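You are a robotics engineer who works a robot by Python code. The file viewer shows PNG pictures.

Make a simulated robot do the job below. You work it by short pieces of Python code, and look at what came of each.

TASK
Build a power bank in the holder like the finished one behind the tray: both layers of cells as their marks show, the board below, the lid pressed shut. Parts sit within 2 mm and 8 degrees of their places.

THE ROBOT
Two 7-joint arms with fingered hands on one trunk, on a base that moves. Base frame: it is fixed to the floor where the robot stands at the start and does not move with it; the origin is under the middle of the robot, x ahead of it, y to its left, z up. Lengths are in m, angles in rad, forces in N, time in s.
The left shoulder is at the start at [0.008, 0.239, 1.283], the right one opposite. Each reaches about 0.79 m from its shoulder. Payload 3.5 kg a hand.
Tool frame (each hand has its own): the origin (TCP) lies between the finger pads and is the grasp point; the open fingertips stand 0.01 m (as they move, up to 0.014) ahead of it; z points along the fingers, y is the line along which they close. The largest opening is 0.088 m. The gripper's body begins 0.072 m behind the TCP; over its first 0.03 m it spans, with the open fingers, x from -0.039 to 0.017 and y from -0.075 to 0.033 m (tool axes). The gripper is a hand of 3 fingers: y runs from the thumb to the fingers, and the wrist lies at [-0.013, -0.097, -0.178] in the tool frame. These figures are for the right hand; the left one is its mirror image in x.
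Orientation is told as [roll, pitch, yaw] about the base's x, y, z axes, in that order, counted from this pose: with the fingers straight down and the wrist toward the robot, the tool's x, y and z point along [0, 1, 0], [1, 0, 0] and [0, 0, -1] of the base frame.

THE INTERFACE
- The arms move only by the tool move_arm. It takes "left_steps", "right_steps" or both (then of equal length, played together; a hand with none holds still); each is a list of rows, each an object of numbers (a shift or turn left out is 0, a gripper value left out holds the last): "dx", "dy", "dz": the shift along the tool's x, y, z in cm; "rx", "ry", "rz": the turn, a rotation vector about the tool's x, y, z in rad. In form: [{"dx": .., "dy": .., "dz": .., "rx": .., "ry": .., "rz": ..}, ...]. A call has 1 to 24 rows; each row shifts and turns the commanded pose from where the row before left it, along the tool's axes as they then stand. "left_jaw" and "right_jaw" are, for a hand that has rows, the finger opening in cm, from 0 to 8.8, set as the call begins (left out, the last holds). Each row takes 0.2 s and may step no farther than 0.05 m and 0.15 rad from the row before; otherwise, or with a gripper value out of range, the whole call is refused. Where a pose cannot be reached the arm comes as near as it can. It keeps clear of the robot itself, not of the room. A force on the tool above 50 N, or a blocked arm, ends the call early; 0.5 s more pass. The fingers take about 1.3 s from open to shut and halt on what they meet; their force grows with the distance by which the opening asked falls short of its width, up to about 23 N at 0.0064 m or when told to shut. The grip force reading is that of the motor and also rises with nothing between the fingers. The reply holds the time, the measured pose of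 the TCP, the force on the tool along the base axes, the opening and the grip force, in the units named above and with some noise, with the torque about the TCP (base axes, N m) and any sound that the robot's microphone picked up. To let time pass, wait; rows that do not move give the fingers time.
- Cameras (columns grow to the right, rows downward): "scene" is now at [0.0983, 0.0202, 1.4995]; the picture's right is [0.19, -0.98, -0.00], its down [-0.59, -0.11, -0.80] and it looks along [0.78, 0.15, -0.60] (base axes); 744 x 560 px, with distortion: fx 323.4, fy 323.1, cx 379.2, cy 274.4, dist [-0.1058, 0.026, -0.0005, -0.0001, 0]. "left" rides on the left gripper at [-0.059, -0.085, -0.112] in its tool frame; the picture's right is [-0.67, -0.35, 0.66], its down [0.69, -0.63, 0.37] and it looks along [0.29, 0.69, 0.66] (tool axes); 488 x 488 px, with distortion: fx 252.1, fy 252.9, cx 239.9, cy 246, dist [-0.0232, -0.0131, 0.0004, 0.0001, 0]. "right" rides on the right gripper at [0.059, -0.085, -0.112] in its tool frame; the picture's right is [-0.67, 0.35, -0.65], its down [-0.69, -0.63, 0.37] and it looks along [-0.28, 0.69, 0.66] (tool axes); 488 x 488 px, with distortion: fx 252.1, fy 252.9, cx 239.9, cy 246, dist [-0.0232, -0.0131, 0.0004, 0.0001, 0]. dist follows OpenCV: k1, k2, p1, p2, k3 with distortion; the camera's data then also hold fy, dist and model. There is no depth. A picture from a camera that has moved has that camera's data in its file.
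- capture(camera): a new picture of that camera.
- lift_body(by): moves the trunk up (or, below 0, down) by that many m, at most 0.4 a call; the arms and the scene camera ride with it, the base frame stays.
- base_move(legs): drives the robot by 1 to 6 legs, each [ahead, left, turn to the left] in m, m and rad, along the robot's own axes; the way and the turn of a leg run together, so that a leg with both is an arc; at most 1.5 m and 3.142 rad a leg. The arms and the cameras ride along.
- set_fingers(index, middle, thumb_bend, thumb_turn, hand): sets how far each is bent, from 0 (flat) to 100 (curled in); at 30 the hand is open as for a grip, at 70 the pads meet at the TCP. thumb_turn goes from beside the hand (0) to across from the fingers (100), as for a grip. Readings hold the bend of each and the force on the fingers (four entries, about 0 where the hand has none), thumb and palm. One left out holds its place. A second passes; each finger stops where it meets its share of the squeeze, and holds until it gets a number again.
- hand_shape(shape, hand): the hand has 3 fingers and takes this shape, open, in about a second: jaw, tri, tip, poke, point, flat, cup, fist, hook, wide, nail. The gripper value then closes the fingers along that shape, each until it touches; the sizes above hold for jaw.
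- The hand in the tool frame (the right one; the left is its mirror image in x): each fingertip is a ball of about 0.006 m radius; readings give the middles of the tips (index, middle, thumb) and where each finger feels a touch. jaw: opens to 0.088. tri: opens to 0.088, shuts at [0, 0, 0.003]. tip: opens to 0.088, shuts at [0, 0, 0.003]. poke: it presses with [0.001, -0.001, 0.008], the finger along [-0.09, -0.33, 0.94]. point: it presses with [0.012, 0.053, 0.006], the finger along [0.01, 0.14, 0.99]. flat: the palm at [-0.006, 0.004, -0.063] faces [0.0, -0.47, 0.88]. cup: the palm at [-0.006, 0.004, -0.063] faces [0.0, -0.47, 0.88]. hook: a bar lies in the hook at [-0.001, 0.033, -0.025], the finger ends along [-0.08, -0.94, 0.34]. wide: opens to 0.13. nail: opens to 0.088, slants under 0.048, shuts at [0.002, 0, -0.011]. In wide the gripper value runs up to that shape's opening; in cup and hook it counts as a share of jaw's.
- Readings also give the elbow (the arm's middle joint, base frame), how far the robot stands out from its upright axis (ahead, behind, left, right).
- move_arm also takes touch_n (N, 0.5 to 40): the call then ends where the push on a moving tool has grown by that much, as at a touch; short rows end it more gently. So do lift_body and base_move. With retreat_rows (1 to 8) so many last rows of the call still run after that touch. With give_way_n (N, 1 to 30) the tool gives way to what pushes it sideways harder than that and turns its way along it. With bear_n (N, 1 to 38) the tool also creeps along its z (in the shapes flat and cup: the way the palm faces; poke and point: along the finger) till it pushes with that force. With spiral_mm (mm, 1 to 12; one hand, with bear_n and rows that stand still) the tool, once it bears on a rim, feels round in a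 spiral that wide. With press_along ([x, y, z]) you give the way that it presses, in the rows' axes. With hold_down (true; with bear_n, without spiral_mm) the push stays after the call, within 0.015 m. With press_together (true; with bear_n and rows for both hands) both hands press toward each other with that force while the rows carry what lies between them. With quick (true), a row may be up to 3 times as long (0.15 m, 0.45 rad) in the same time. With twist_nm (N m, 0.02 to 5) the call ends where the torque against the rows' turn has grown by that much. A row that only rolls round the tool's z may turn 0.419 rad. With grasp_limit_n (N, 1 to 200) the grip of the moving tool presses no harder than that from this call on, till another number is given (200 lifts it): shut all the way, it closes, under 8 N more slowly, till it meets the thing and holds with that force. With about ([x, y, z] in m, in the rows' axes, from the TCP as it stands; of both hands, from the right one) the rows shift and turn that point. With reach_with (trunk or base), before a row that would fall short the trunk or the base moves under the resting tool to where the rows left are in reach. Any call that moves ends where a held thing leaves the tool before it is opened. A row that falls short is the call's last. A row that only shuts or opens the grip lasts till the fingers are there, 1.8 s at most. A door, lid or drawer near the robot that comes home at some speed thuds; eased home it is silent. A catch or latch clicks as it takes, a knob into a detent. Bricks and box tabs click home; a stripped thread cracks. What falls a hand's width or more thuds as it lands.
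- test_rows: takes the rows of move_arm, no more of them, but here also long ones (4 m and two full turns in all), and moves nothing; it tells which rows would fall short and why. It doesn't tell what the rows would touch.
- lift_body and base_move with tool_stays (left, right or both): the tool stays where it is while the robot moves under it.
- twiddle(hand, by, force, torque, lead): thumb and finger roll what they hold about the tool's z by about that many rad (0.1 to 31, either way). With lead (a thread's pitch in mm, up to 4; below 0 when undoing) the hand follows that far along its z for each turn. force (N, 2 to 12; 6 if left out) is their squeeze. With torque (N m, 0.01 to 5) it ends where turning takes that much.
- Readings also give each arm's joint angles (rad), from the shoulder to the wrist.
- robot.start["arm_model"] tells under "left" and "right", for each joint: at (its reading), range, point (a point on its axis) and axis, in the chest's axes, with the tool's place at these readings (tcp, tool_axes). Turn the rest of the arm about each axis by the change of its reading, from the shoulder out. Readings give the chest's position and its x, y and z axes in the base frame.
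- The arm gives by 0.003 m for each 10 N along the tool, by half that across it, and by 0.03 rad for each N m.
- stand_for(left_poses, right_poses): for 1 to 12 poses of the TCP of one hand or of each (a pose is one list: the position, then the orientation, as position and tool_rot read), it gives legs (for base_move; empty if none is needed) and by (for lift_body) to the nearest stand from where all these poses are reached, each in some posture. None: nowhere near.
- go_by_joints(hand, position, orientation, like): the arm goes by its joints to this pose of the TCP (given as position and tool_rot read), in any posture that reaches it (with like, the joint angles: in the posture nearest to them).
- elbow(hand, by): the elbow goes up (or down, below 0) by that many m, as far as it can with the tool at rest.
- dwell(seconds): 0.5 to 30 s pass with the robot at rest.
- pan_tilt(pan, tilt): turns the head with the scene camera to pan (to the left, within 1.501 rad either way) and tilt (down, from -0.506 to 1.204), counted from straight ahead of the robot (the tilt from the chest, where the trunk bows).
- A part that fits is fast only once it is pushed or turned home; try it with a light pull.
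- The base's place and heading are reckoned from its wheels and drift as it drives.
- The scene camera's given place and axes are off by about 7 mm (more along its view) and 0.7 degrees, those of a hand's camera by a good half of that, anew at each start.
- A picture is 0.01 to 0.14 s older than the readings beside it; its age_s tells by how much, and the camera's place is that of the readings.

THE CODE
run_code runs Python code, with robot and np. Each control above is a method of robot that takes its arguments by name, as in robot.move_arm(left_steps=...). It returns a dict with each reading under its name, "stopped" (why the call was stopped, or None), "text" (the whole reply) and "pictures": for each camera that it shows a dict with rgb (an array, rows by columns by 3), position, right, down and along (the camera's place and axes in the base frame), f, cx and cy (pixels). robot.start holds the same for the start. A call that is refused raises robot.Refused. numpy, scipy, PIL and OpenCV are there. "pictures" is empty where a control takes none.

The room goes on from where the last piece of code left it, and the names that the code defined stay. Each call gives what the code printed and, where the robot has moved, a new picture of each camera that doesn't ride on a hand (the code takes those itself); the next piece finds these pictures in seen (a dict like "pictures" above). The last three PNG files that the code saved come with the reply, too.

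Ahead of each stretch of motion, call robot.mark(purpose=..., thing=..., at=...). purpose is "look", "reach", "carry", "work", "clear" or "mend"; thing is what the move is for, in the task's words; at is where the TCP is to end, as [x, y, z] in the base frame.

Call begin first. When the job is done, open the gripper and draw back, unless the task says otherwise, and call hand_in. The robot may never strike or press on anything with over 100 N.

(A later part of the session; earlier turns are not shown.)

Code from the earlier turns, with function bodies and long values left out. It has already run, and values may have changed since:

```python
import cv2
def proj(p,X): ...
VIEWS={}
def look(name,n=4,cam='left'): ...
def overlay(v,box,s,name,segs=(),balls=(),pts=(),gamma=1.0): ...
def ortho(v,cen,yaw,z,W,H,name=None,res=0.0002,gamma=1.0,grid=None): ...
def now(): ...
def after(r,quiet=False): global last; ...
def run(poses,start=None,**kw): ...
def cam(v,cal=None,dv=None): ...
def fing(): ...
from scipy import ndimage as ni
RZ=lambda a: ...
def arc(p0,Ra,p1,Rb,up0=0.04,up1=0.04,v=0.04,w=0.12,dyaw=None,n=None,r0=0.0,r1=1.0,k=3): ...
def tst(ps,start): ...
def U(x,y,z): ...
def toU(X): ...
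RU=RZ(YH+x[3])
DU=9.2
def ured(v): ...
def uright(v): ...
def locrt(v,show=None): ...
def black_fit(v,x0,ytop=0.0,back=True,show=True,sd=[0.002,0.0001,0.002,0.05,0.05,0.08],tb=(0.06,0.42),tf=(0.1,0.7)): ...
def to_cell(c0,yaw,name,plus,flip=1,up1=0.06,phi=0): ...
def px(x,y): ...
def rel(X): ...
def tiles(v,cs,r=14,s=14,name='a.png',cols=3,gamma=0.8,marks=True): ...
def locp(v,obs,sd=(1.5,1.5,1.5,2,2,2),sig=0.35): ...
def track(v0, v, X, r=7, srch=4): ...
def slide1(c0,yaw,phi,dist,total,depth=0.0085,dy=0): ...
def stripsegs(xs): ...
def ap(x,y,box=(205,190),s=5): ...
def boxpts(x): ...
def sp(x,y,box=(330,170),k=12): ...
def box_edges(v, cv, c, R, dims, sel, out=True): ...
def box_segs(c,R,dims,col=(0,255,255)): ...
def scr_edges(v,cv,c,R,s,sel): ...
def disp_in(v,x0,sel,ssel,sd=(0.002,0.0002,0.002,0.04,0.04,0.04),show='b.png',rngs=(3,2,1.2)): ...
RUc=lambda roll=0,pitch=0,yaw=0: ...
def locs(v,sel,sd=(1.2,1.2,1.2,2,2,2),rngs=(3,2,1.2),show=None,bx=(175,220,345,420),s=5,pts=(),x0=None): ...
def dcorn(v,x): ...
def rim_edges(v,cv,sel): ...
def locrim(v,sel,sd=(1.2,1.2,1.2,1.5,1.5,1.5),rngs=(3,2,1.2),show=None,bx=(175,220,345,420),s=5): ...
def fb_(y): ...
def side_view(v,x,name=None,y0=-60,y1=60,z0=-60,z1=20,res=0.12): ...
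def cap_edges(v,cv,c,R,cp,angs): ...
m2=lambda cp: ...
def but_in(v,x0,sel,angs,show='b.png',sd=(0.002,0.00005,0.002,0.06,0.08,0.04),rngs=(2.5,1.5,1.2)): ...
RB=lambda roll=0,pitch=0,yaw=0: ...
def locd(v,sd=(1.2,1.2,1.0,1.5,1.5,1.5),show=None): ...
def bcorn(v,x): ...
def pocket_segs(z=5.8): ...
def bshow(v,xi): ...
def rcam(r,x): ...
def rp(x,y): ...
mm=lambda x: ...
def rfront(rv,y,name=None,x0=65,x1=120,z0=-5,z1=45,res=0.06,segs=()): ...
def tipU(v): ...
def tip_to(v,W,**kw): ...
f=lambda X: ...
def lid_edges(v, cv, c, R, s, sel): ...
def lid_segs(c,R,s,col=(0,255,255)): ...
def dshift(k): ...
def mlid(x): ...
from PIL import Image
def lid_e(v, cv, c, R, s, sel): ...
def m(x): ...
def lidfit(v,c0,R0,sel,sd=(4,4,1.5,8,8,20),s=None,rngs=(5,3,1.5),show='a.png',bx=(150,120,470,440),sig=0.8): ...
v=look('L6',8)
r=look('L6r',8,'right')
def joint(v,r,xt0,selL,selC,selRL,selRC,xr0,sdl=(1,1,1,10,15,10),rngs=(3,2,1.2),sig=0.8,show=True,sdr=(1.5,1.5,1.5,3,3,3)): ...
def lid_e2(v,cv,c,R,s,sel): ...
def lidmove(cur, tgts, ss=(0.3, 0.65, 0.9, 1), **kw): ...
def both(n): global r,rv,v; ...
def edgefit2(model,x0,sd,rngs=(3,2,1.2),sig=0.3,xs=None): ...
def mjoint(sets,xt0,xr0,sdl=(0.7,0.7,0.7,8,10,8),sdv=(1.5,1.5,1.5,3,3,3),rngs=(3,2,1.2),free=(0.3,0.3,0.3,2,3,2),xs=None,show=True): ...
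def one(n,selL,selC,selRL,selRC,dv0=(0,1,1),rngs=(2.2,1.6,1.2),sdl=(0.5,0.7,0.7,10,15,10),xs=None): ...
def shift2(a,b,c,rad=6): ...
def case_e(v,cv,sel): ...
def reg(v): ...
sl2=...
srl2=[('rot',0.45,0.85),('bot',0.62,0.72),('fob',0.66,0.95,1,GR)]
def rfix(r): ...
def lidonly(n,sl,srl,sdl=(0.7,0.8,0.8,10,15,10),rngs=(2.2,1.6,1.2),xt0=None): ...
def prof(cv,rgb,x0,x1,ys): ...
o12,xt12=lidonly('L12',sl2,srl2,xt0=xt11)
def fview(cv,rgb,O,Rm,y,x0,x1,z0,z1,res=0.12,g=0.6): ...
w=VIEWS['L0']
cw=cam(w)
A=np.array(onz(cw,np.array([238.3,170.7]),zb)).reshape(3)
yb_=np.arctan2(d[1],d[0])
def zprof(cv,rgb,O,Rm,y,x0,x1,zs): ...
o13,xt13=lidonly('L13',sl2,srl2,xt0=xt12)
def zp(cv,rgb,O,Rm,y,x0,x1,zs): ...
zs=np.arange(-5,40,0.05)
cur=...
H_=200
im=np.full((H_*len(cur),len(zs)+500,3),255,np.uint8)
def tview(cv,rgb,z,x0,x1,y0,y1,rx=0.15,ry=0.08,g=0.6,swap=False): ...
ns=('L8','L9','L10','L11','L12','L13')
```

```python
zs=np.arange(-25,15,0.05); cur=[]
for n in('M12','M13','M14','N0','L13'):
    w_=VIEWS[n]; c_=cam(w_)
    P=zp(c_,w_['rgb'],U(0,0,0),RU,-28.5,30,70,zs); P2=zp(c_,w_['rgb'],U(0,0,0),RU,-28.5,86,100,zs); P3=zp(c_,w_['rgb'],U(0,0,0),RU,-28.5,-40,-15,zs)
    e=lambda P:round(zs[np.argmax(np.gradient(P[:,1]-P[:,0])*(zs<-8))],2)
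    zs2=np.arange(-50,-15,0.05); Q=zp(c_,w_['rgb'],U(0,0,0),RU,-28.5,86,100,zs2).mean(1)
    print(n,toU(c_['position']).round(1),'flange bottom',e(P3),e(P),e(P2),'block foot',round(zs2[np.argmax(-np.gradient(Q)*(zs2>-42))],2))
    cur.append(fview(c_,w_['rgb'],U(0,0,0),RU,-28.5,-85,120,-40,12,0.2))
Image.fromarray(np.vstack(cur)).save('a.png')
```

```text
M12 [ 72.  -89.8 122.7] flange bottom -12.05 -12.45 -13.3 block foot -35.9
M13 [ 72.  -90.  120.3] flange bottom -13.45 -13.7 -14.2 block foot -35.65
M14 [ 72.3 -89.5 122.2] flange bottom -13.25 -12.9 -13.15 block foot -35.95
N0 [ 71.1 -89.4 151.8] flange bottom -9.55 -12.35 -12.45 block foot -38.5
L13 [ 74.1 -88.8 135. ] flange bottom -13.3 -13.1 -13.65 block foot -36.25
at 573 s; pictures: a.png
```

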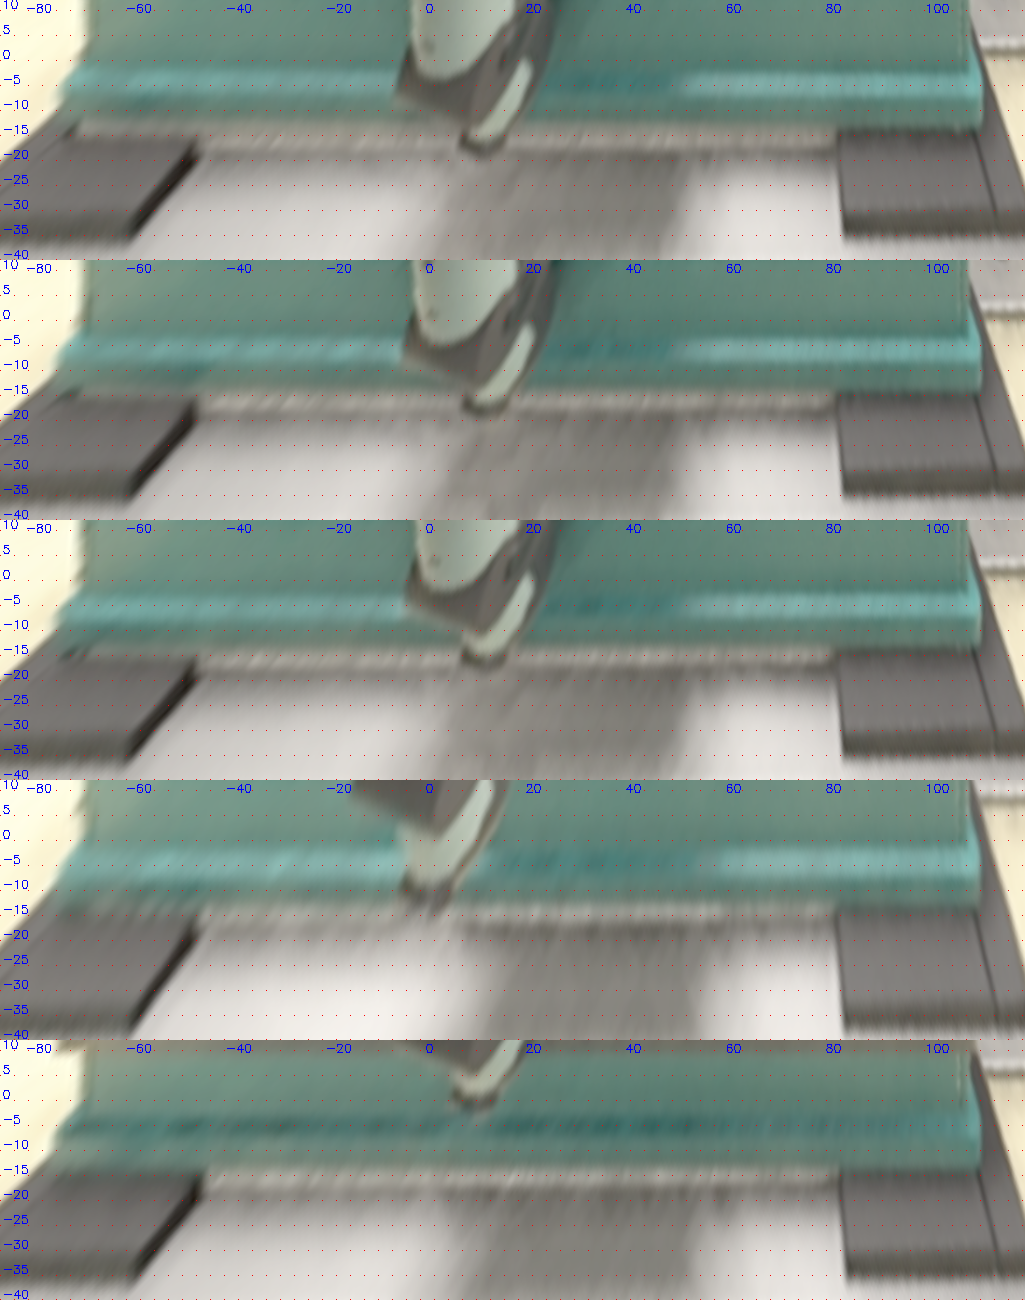

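```python
robot.mark(purpose='work',thing='lid',at=(now()[0]-[0,0,0.001]).tolist())
after(robot.move_arm(left_steps=[dict(dx=0)]*5,bear_n=22)); fing()
both('L14')
o14,xt14=lidonly('L14',sl2,srl2,xt0=xt13)
for x0,x1 in((-45,-15),(25,55),(55,80)): print('ours',zprof(cam(v),v['rgb'],U(0,0,0),RU,-28.5,x0,x1,np.arange(-18,12,0.1)))
print('ours r',zprof(rfix(r),r['rgb'],U(0,0,0),RU,-28.5,55,80,np.arange(-18,12,0.1)))
```

```text
t 574.2 stop: None p [0.3923 0.6429 0.8509] rpy [-0.     -0.011   1.4831] F [2.1, -0.5, 20.7] M [0.2, 0.08, 0.01] w 0.0427 g 21.8 elb [0.1098, 0.5262, 0.9074]
   > left_mean force: [1.06, -0.38, 18.77]
   > left_touch: [[-0.0054, 0.0248, 0.0035], [0.0098, 0.0261, 0.0061], [-0.0005, -0.0278, 0.0033]]
   > heard: snap
tips [[-0.005, 0.0266, 0.003], [0.009, 0.0277, 0.002], [-0.0002, -0.0309, 0.0031]] ff [14.1, 14.8, 0.0, 0.0, 23.1, 0.0] q [0.504, 0.04, -0.531, 1.826, 0.543, -2.475, 2.1]
kin lid [18.08 -0.11  5.35] roll 0.0108 pitch -0.0037 yaw -0.0095 cmd-now [ 0.6  -0.32 -7.72]
dv [-0.53  0.91  1.01] [-1.6  1.  -0.1] [[0.1, -0.1], [-0.0, 0.0], [0.1, 0.1], [0.0, -0.0], [-0.1, -0.1], [0.0, -0.0], [0.0, 0.1]]
L14 xt [-0.96 -2.51 11.4 ] [ 0.0172  0.0189 -0.014 ] lid U [17.91 -0.34  8.44] roll -0.0079 pitch -0.0196 yaw 0.0092
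  inner foot FL,FR,BR,BL [[-74.8, -27.8, 10.5], [111.1, -26.1, 6.8], [110.6, 27.1, 6.4], [-75.3, 25.4, 10.1]]
  res fob:0.57(2) fob:-0.11(23) fob:0.04(100) rot:-0.12(38) lot:0.08(36) bot:0.12(37) rot:0.08(9) bot:-0.24(14) fob:0.01(47)
ours (np.float64(-12.8), np.float64(7.8))
ours (np.float64(-13.2), np.float64(7.8))
ours (np.float64(-13.0), np.float64(8.0))
ours r (np.float64(-13.0), np.float64(7.7))
at 574 s; pictures: scene, a.png, b.png
```

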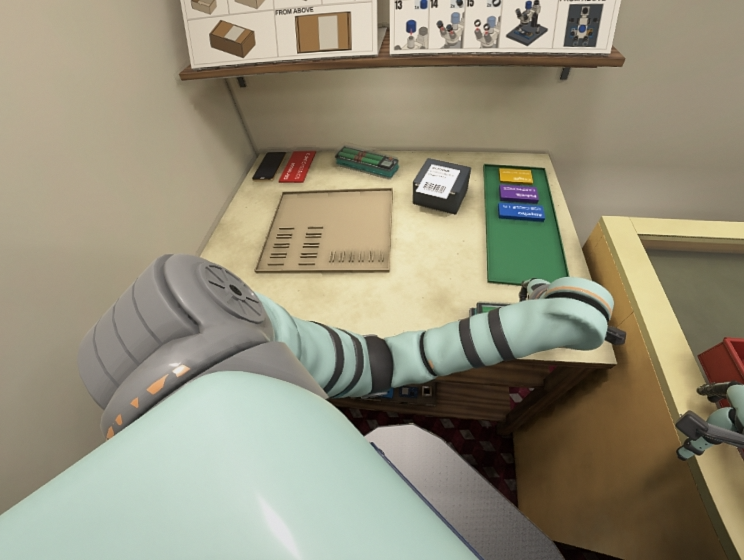

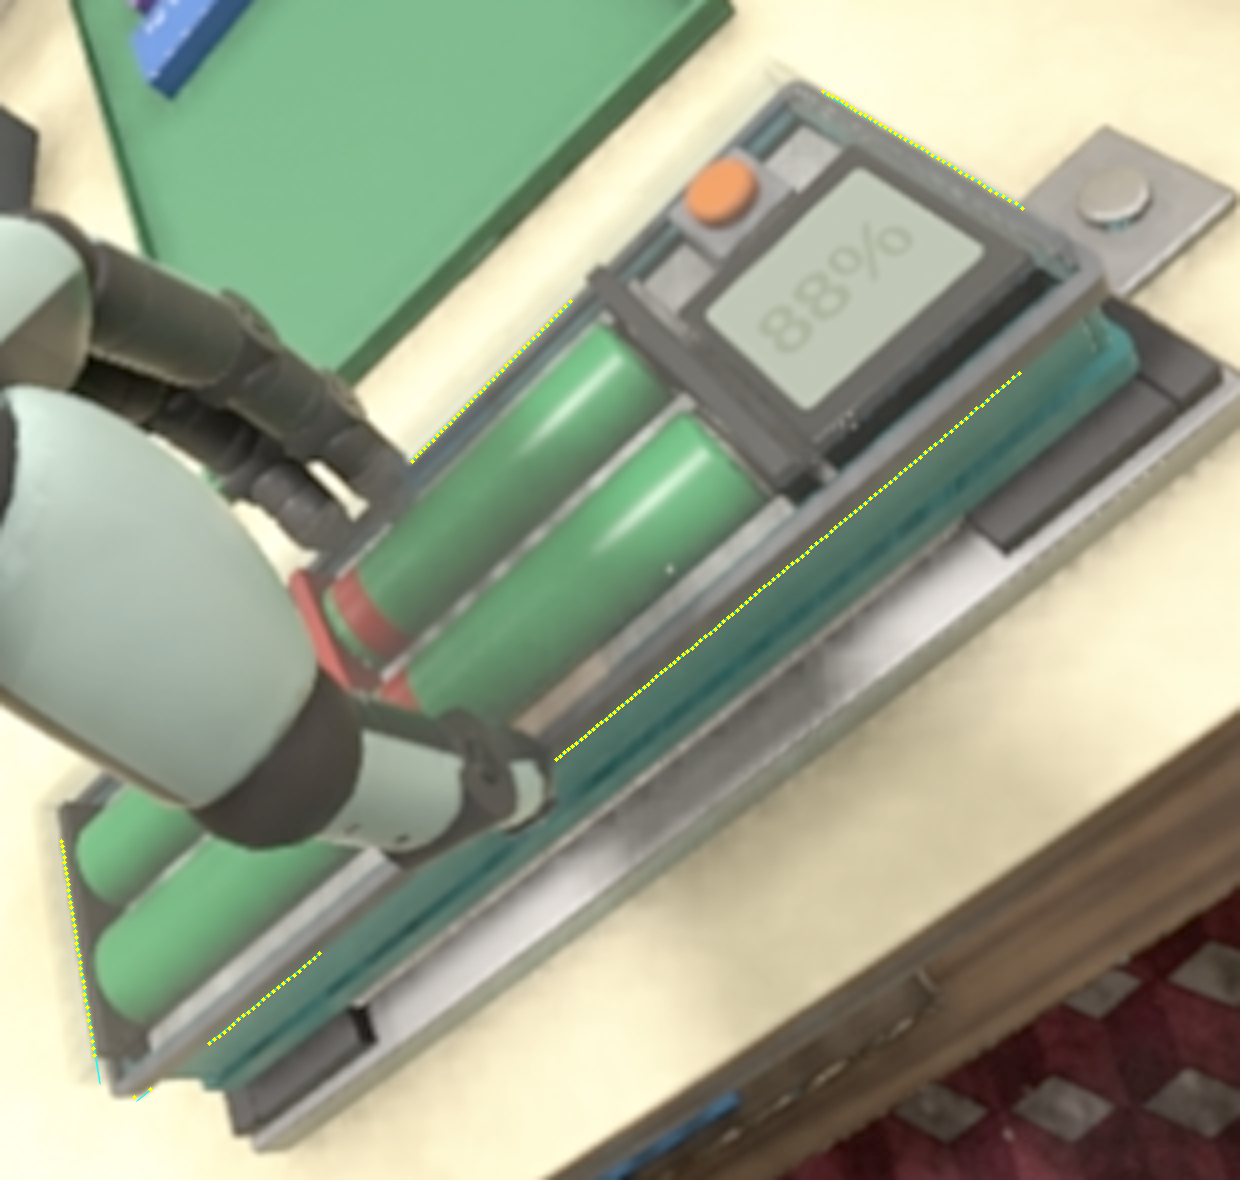

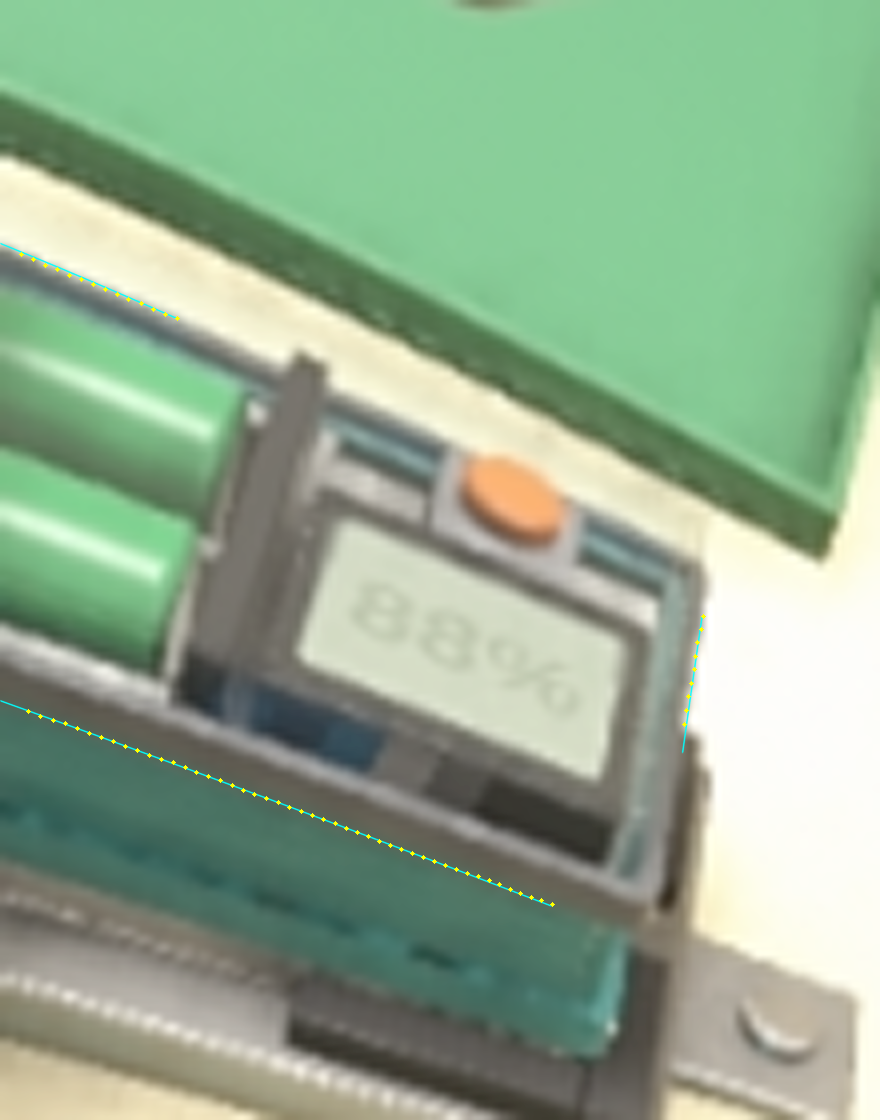

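```python
robot.mark(purpose='work',thing='lid',at=(now()[0]+[0,0,0.002]).tolist())
after(robot.move_arm(left_steps=[dict(dz=-0.3),dict(dz=-0.3),dict(dz=-0.2),dict(dz=-0.1),dict(dx=0),dict(dx=0)])); fing()
both('L15'); reg(v)
for x0,x1 in((-45,-15),(25,55),(55,80)): print('ours',zprof(cam(v),v['rgb'],U(0,0,0),RU,-28.5,x0,x1,np.arange(-18,12,0.1)))
print('ours r',zprof(rfix(r),r['rgb'],U(0,0,0),RU,-28.5,55,80,np.arange(-18,12,0.1)))
```

```text
t 575.5 stop: None p [0.3928 0.6434 0.8518] rpy [ 0.0031 -0.0014  1.4821] F [1.7, -1.6, 2.0] M [0.03, 0.02, 0.04] w 0.0422 g 22.0 elb [0.1109, 0.5252, 0.9075]
   > left_mean force: [0.95, -1.02, 0.83]
   > left_touch: [[-0.0054, 0.0241, 0.0035], [0.0099, 0.0254, 0.0044], [-0.0004, -0.0281, 0.0018]]
tips [[-0.0052, 0.0269, 0.0044], [0.0093, 0.0286, 0.0018], [-0.0002, -0.0309, 0.0031]] ff [13.3, 8.1, 0.0, 0.0, 21.5, 0.0] q [0.501, 0.028, -0.52, 1.833, 0.541, -2.489, 2.091]
kin lid [18.45  0.22  6.22] roll 0.0013 pitch -0.0068 yaw -0.0106 cmd-now [ 0.3  -1.34  0.22]
dv [-0.91  0.36  1.29] [-0.8  0.   0.9] [[0.0, -0.1], [-0.0, 0.0], [0.1, 0.0], [0.0, -0.0], [-0.1, -0.0], [0.1, 0.1], [-0.1, 0.0]]
ours (np.float64(-13.0), np.float64(8.0))
ours (np.float64(-12.9), np.float64(7.7))
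ours (np.float64(-13.0), np.float64(7.9))
ours r (np.float64(-13.2), np.float64(7.5))
at 576 s; pictures: scene
```

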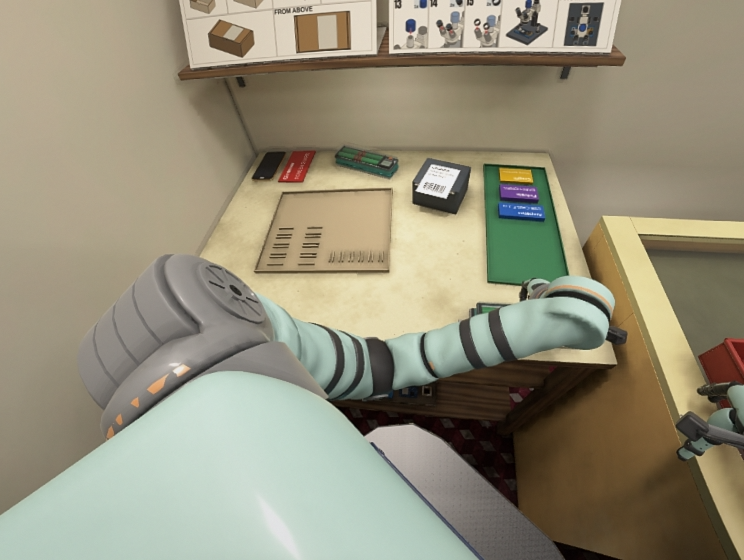

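```python
after(robot.move_arm(left_steps=[dict(dz=-0.08),dict(dz=-0.08),dict(dx=0),dict(dx=0),dict(dx=0)])); fing()
both('L16'); reg(v)
for x0,x1 in((-45,-15),(25,55),(55,80)): print('ours',zprof(cam(v),v['rgb'],U(0,0,0),RU,-28.5,x0,x1,np.arange(-18,12,0.1)))
print('ours r',zprof(rfix(r),r['rgb'],U(0,0,0),RU,-28.5,55,80,np.arange(-18,12,0.1)))
overlay(v,(140,120,470,450),3.6,'a.png',gamma=0.7)
```

```text
t 576.6 stop: None p [0.391  0.6421 0.8527] rpy [ 0.0012 -0.0001  1.4838] F [3.4, -1.0, -1.6] M [0.04, -0.01, 0.05] w 0.042 g 21.6 elb [0.1097, 0.5229, 0.9081]
   > left_mean force: [3.4, -0.88, -1.27]
   > left_touch: [[-0.0054, 0.0245, 0.0036], [0.0093, 0.0248, 0.0048], [0.0, -0.0273, 0.0034]]
tips [[-0.0052, 0.0269, 0.0044], [0.0093, 0.0286, 0.0018], [-0.0002, -0.0309, 0.0031]] ff [13.5, 7.7, 0.1, 0.1, 21.2, 0.1] q [0.497, 0.026, -0.517, 1.838, 0.543, -2.491, 2.089]
kin lid [16.83 -1.2   7.19] roll -0.0001 pitch -0.0050 yaw -0.0089 cmd-now [1.86 0.11 0.9 ]
dv [0.44 1.59 0.64] [-1.6  1.1 -1. ] [[0.1, -0.1], [-0.1, 0.0], [0.0, 0.0], [0.1, 0.0], [-0.1, -0.0], [0.1, 0.1], [-0.0, 0.0]]
ours (np.float64(-13.0), np.float64(8.0))
ours (np.float64(-12.9), np.float64(7.9))
ours (np.float64(-13.1), np.float64(8.0))
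ours r (np.float64(-13.3), np.float64(7.6))
at 577 s; pictures: scene, a.png
```

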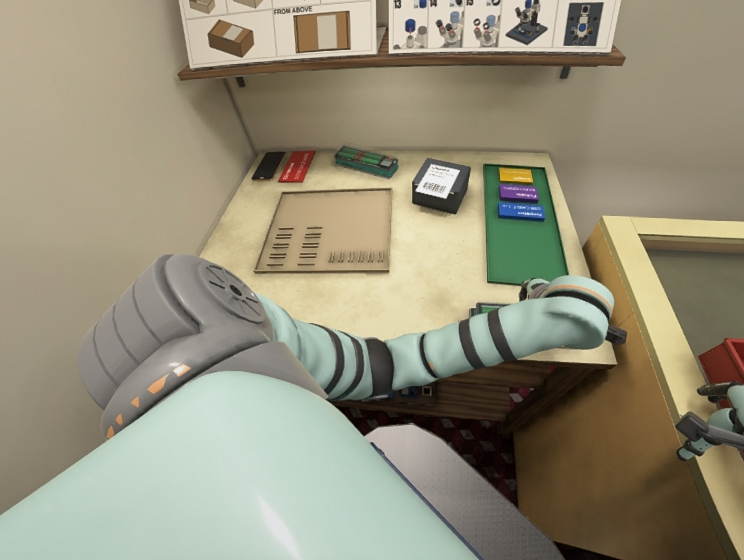

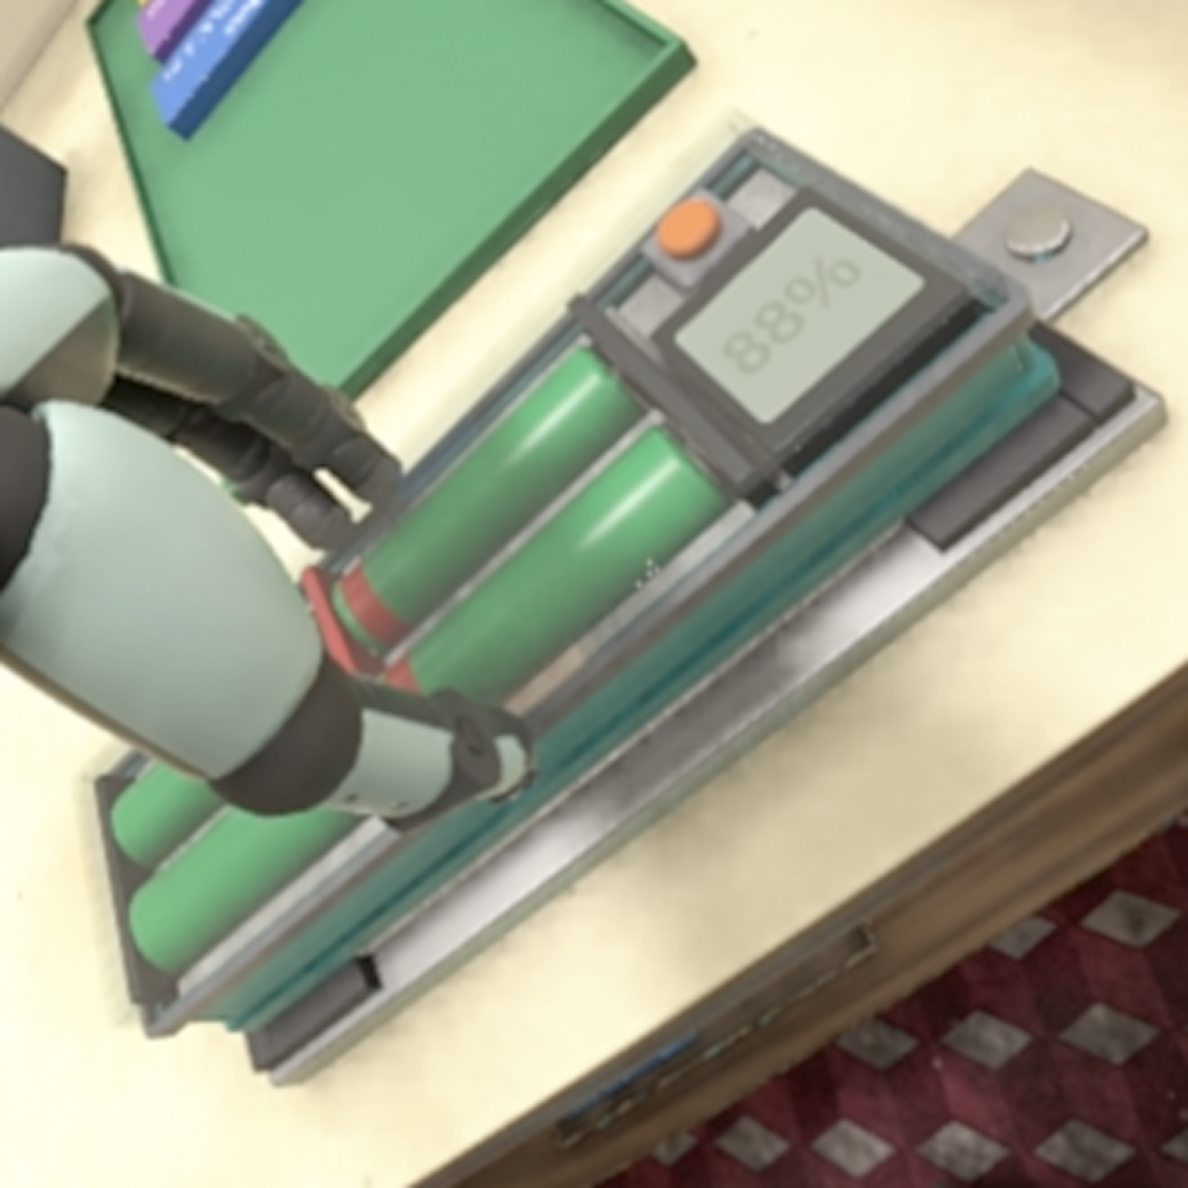

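```python
p,R=now()
pe=np.array([0.24,0.70,0.97])
ps=[(p,R)]*3+[(p+[0,0,0.006],R),(p+[0,0,0.02],R)]+arc(p+[0,0,0.02],R,pe,R,up0=0.07,up1=0.0,n=8,k=2)
print(tst(ps,(p,R)))
if 'every row' in tst(ps,(p,R))[2]:
    robot.mark(purpose='clear',thing='lid',at=pe.tolist())
    run(ps,(p,R),left_jaw=8.0); fing()
    v=look('L17',8); r=look('L17r',8,'right'); sv=look('S_end',8,'scene')
    Image.fromarray(cv2.resize(v['rgb'],None,fx=2.4,fy=2.4,interpolation=cv2.INTER_CUBIC)).save('a.png')
    overlay(rfix(r),(0,10,120,170),8,'b.png',gamma=0.8)
    im=sv['rgb']
    Image.fromarray(np.vstack([cv2.resize(im[135:190,300:440],None,fx=8,fy=8,interpolation=cv2.INTER_CUBIC),cv2.resize(im[290:360,450:590],None,fx=8,fy=8,interpolation=cv2.INTER_CUBIC)])).save('c.png')
    print('ours r',zprof(rfix(r),r['rgb'],U(0,0,0),RU,-28.5,55,80,np.arange(-18,12,0.1)))
```

```text
(np.float64(0.0), np.float64(3.34), "left hand would fall short: row 12, 13 (row 12: the arm would meet the robot's body; short by 0.022 m and 0.0 rad; another posture of the arm reaches the last pose; with ")
at 577 s; pictures: scene
```

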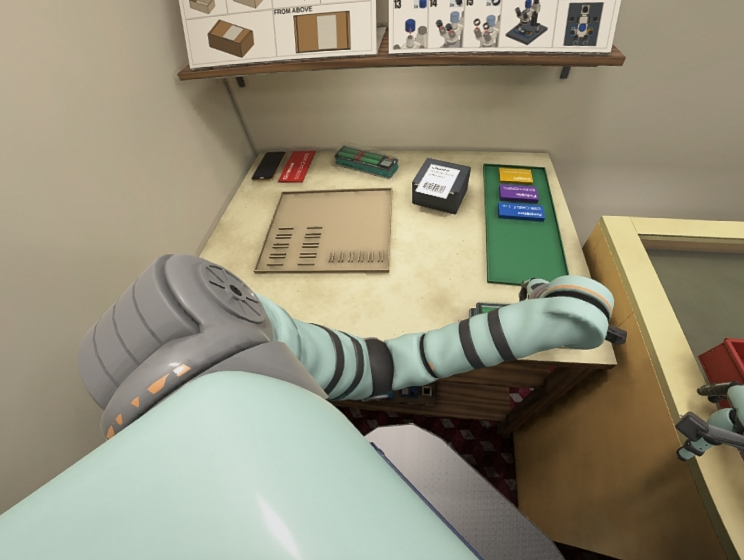

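```python
pe=np.array([0.25,0.77,0.925])
ps=[(p,R)]*3+[(p+[0,0,0.006],R),(p+[0,0,0.02],R)]+arc(p+[0,0,0.02],R,pe,R,up0=0.06,up1=0.0,n=8,k=2)
t_=tst(ps,(p,R)); print(t_)
if 'every row' in t_[2]:
    robot.mark(purpose='clear',thing='lid',at=pe.tolist())
    run(ps,(p,R),left_jaw=8.0); fing()
    v=look('L17',8); r=look('L17r',8,'right'); sv=look('S_end',8,'scene')
    Image.fromarray(cv2.resize(v['rgb'],None,fx=2.4,fy=2.4,interpolation=cv2.INTER_CUBIC)).save('a.png')
    overlay(rfix(r),(0,10,120,170),8,'b.png',gamma=0.8)
    im=sv['rgb']
    Image.fromarray(np.vstack([cv2.resize(im[135:190,300:440],None,fx=8,fy=8,interpolation=cv2.INTER_CUBIC),cv2.resize(im[290:360,450:590],None,fx=8,fy=8,interpolation=cv2.INTER_CUBIC)])).save('c.png')
    print('ours r',zprof(rfix(r),r['rgb'],U(0,0,0),RU,-28.5,55,80,np.arange(-18,12,0.1)))
```

```text
(np.float64(0.0), np.float64(3.5), 'every row is in reach')
t 580.7 stop: None p [0.2499 0.771  0.9253] rpy [ 0.0014 -0.0005  1.4818] F [-0.2, 0.9, 0.9] M [-0.02, -0.02, 0.02] w 0.0772 g 0.1 elb [0.0432, 0.5757, 0.9105]
tips [[-0.0052, 0.0459, 0.0029], [0.0082, 0.0463, 0.003], [0.0, -0.0456, 0.0017]] ff [0.0, 0.0, 0.0, 0.0, 0.0, 0.1] q [0.424, 0.269, -0.033, 2.161, 0.901, -2.628, 1.775]
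ours r (np.float64(-13.2), np.float64(7.6))
at 581 s; pictures: scene, a.png, b.png, c.png
```

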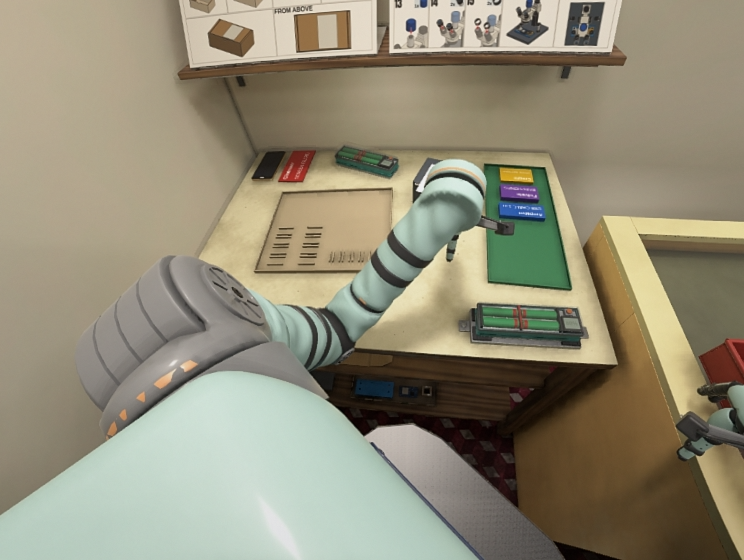

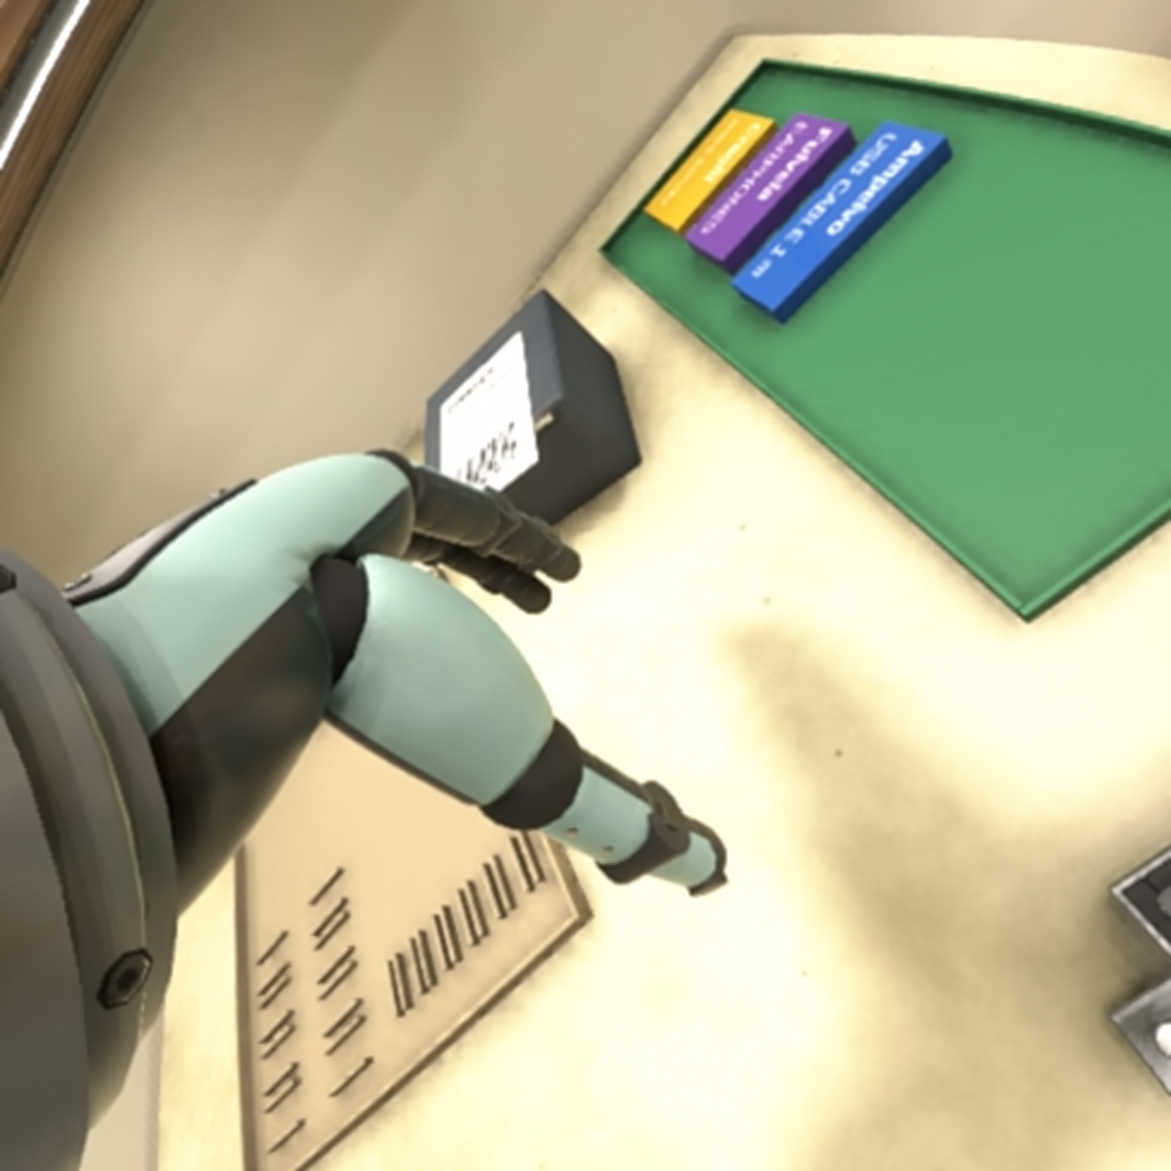

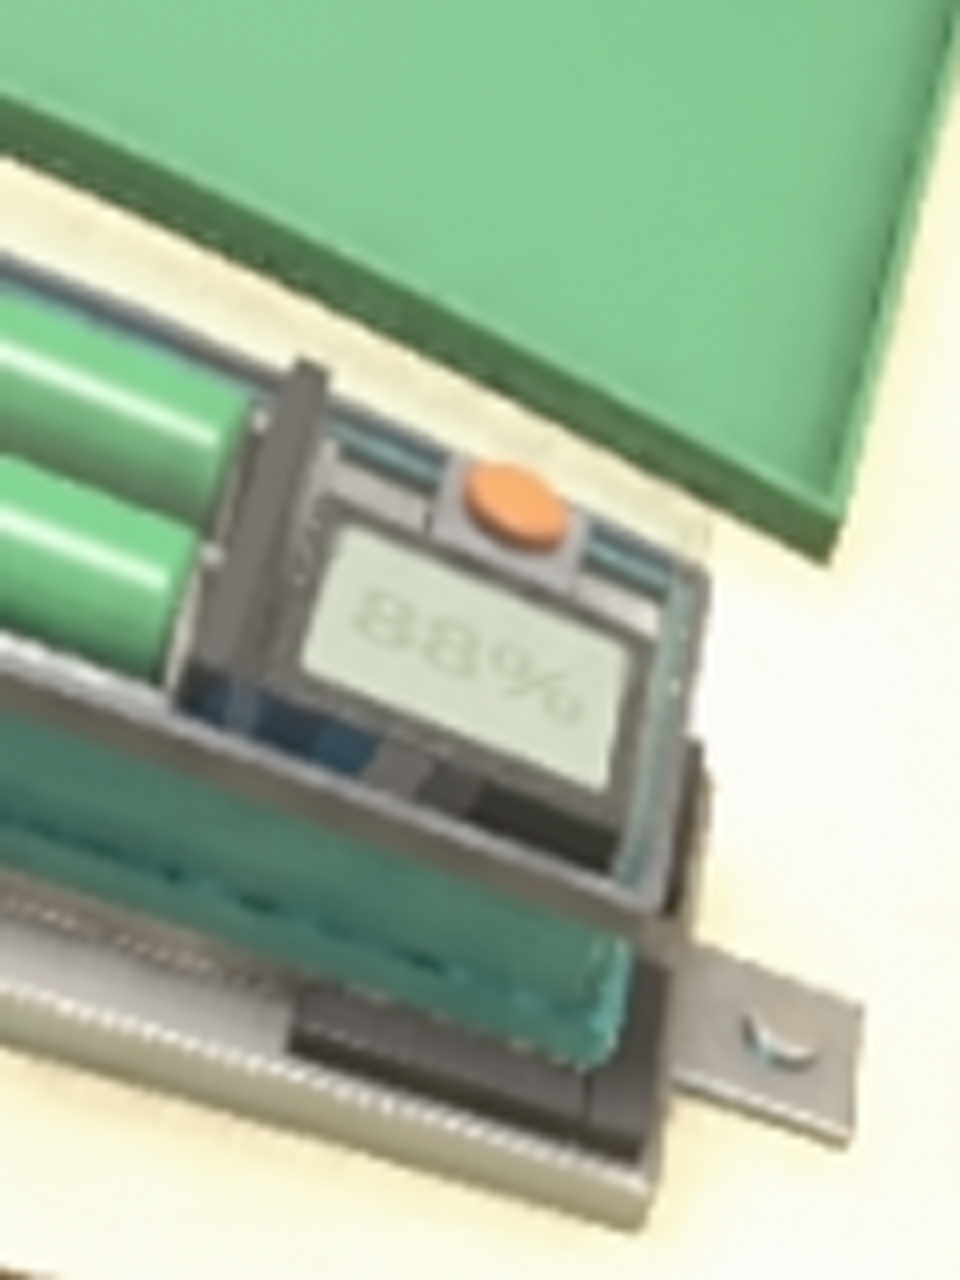

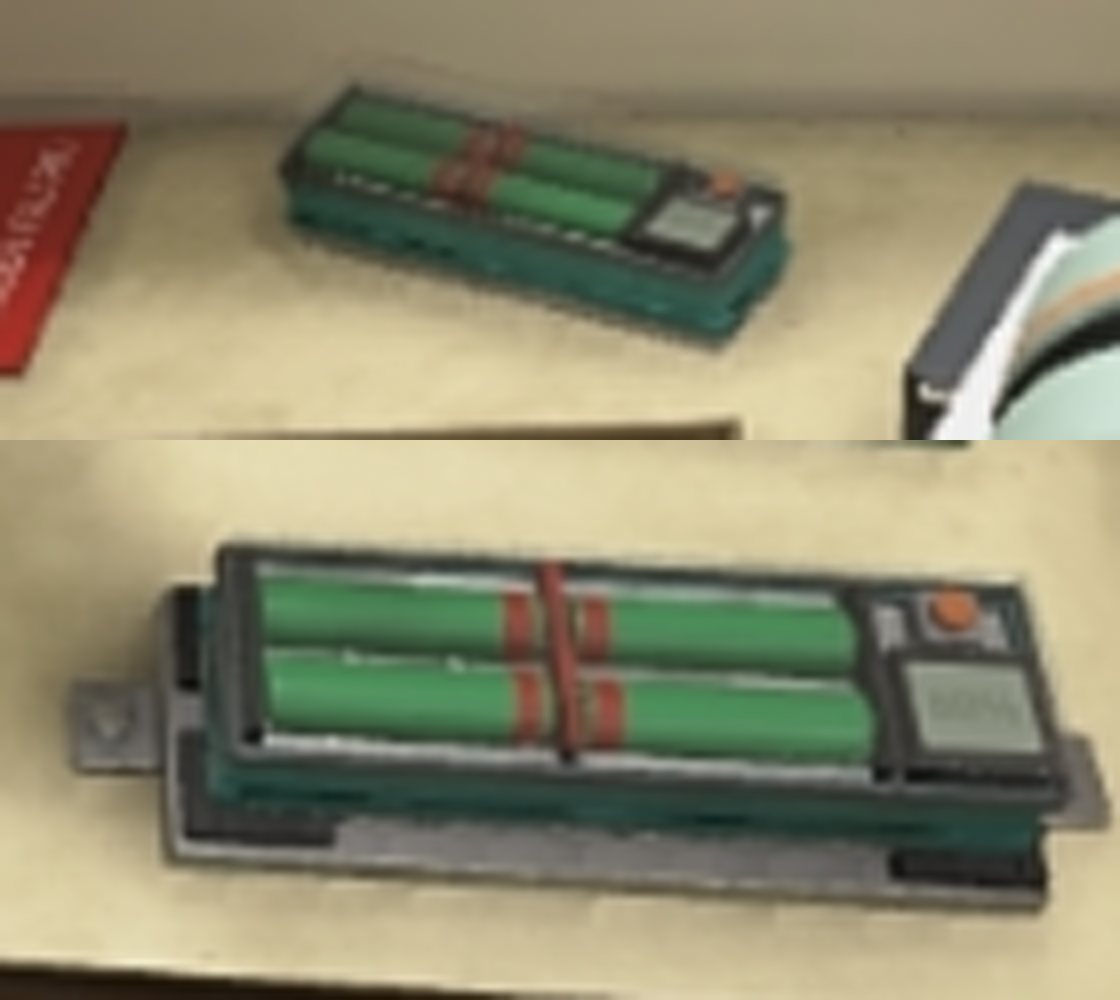

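```python
sc_=[(n,w_) for n,w_ in VIEWS.items() if w_['rgb'].shape[1]==744]
print([(n,w_['position'].round(3).tolist()) for n,w_ in sc_][:12])
sv=VIEWS['S_end']
same=[(n,w_) for n,w_ in sc_ if np.linalg.norm(w_['position'][:2]-sv['position'][:2])<0.06]
print([n for n,_ in same])
n0,w0=same[0]
ims=[ortho(w_,(-0.02,0.92),0,0.803,0.5,0.44,None,res=0.0008,grid=0.05) for w_ in (w0,sv)]
Image.fromarray(np.hstack(ims)).save('a.png')
```

```text
[('S8', [0.177, 0.359, 1.372]), ('Q3s', [0.175, 0.359, 1.37]), ('Q12s', [0.178, 0.358, 1.371]), ('Q13s', [0.178, 0.358, 1.37]), ('S7s', [0.177, 0.357, 1.372]), ('U12s', [0.177, 0.359, 1.372]), ('S_lid0', [0.177, 0.359, 1.371]), ('S_end', [0.176, 0.358, 1.373])]
['S8', 'Q3s', 'Q12s', 'Q13s', 'S7s', 'U12s', 'S_lid0', 'S_end']
at 581 s; pictures: a.png
```

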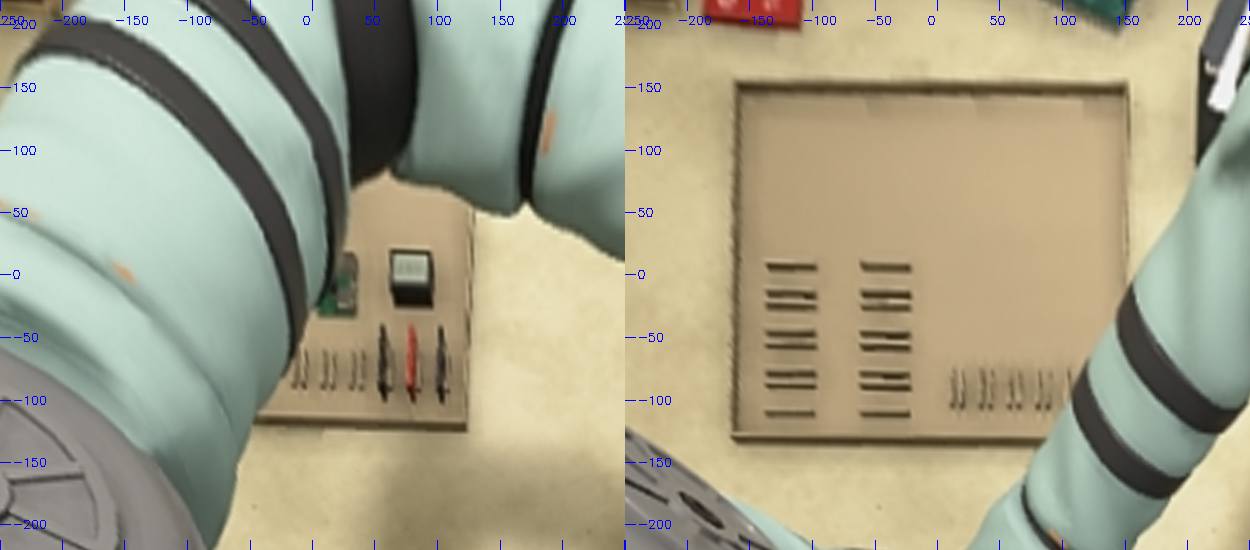

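Request:
hand_in()

```text
Handed in.
```

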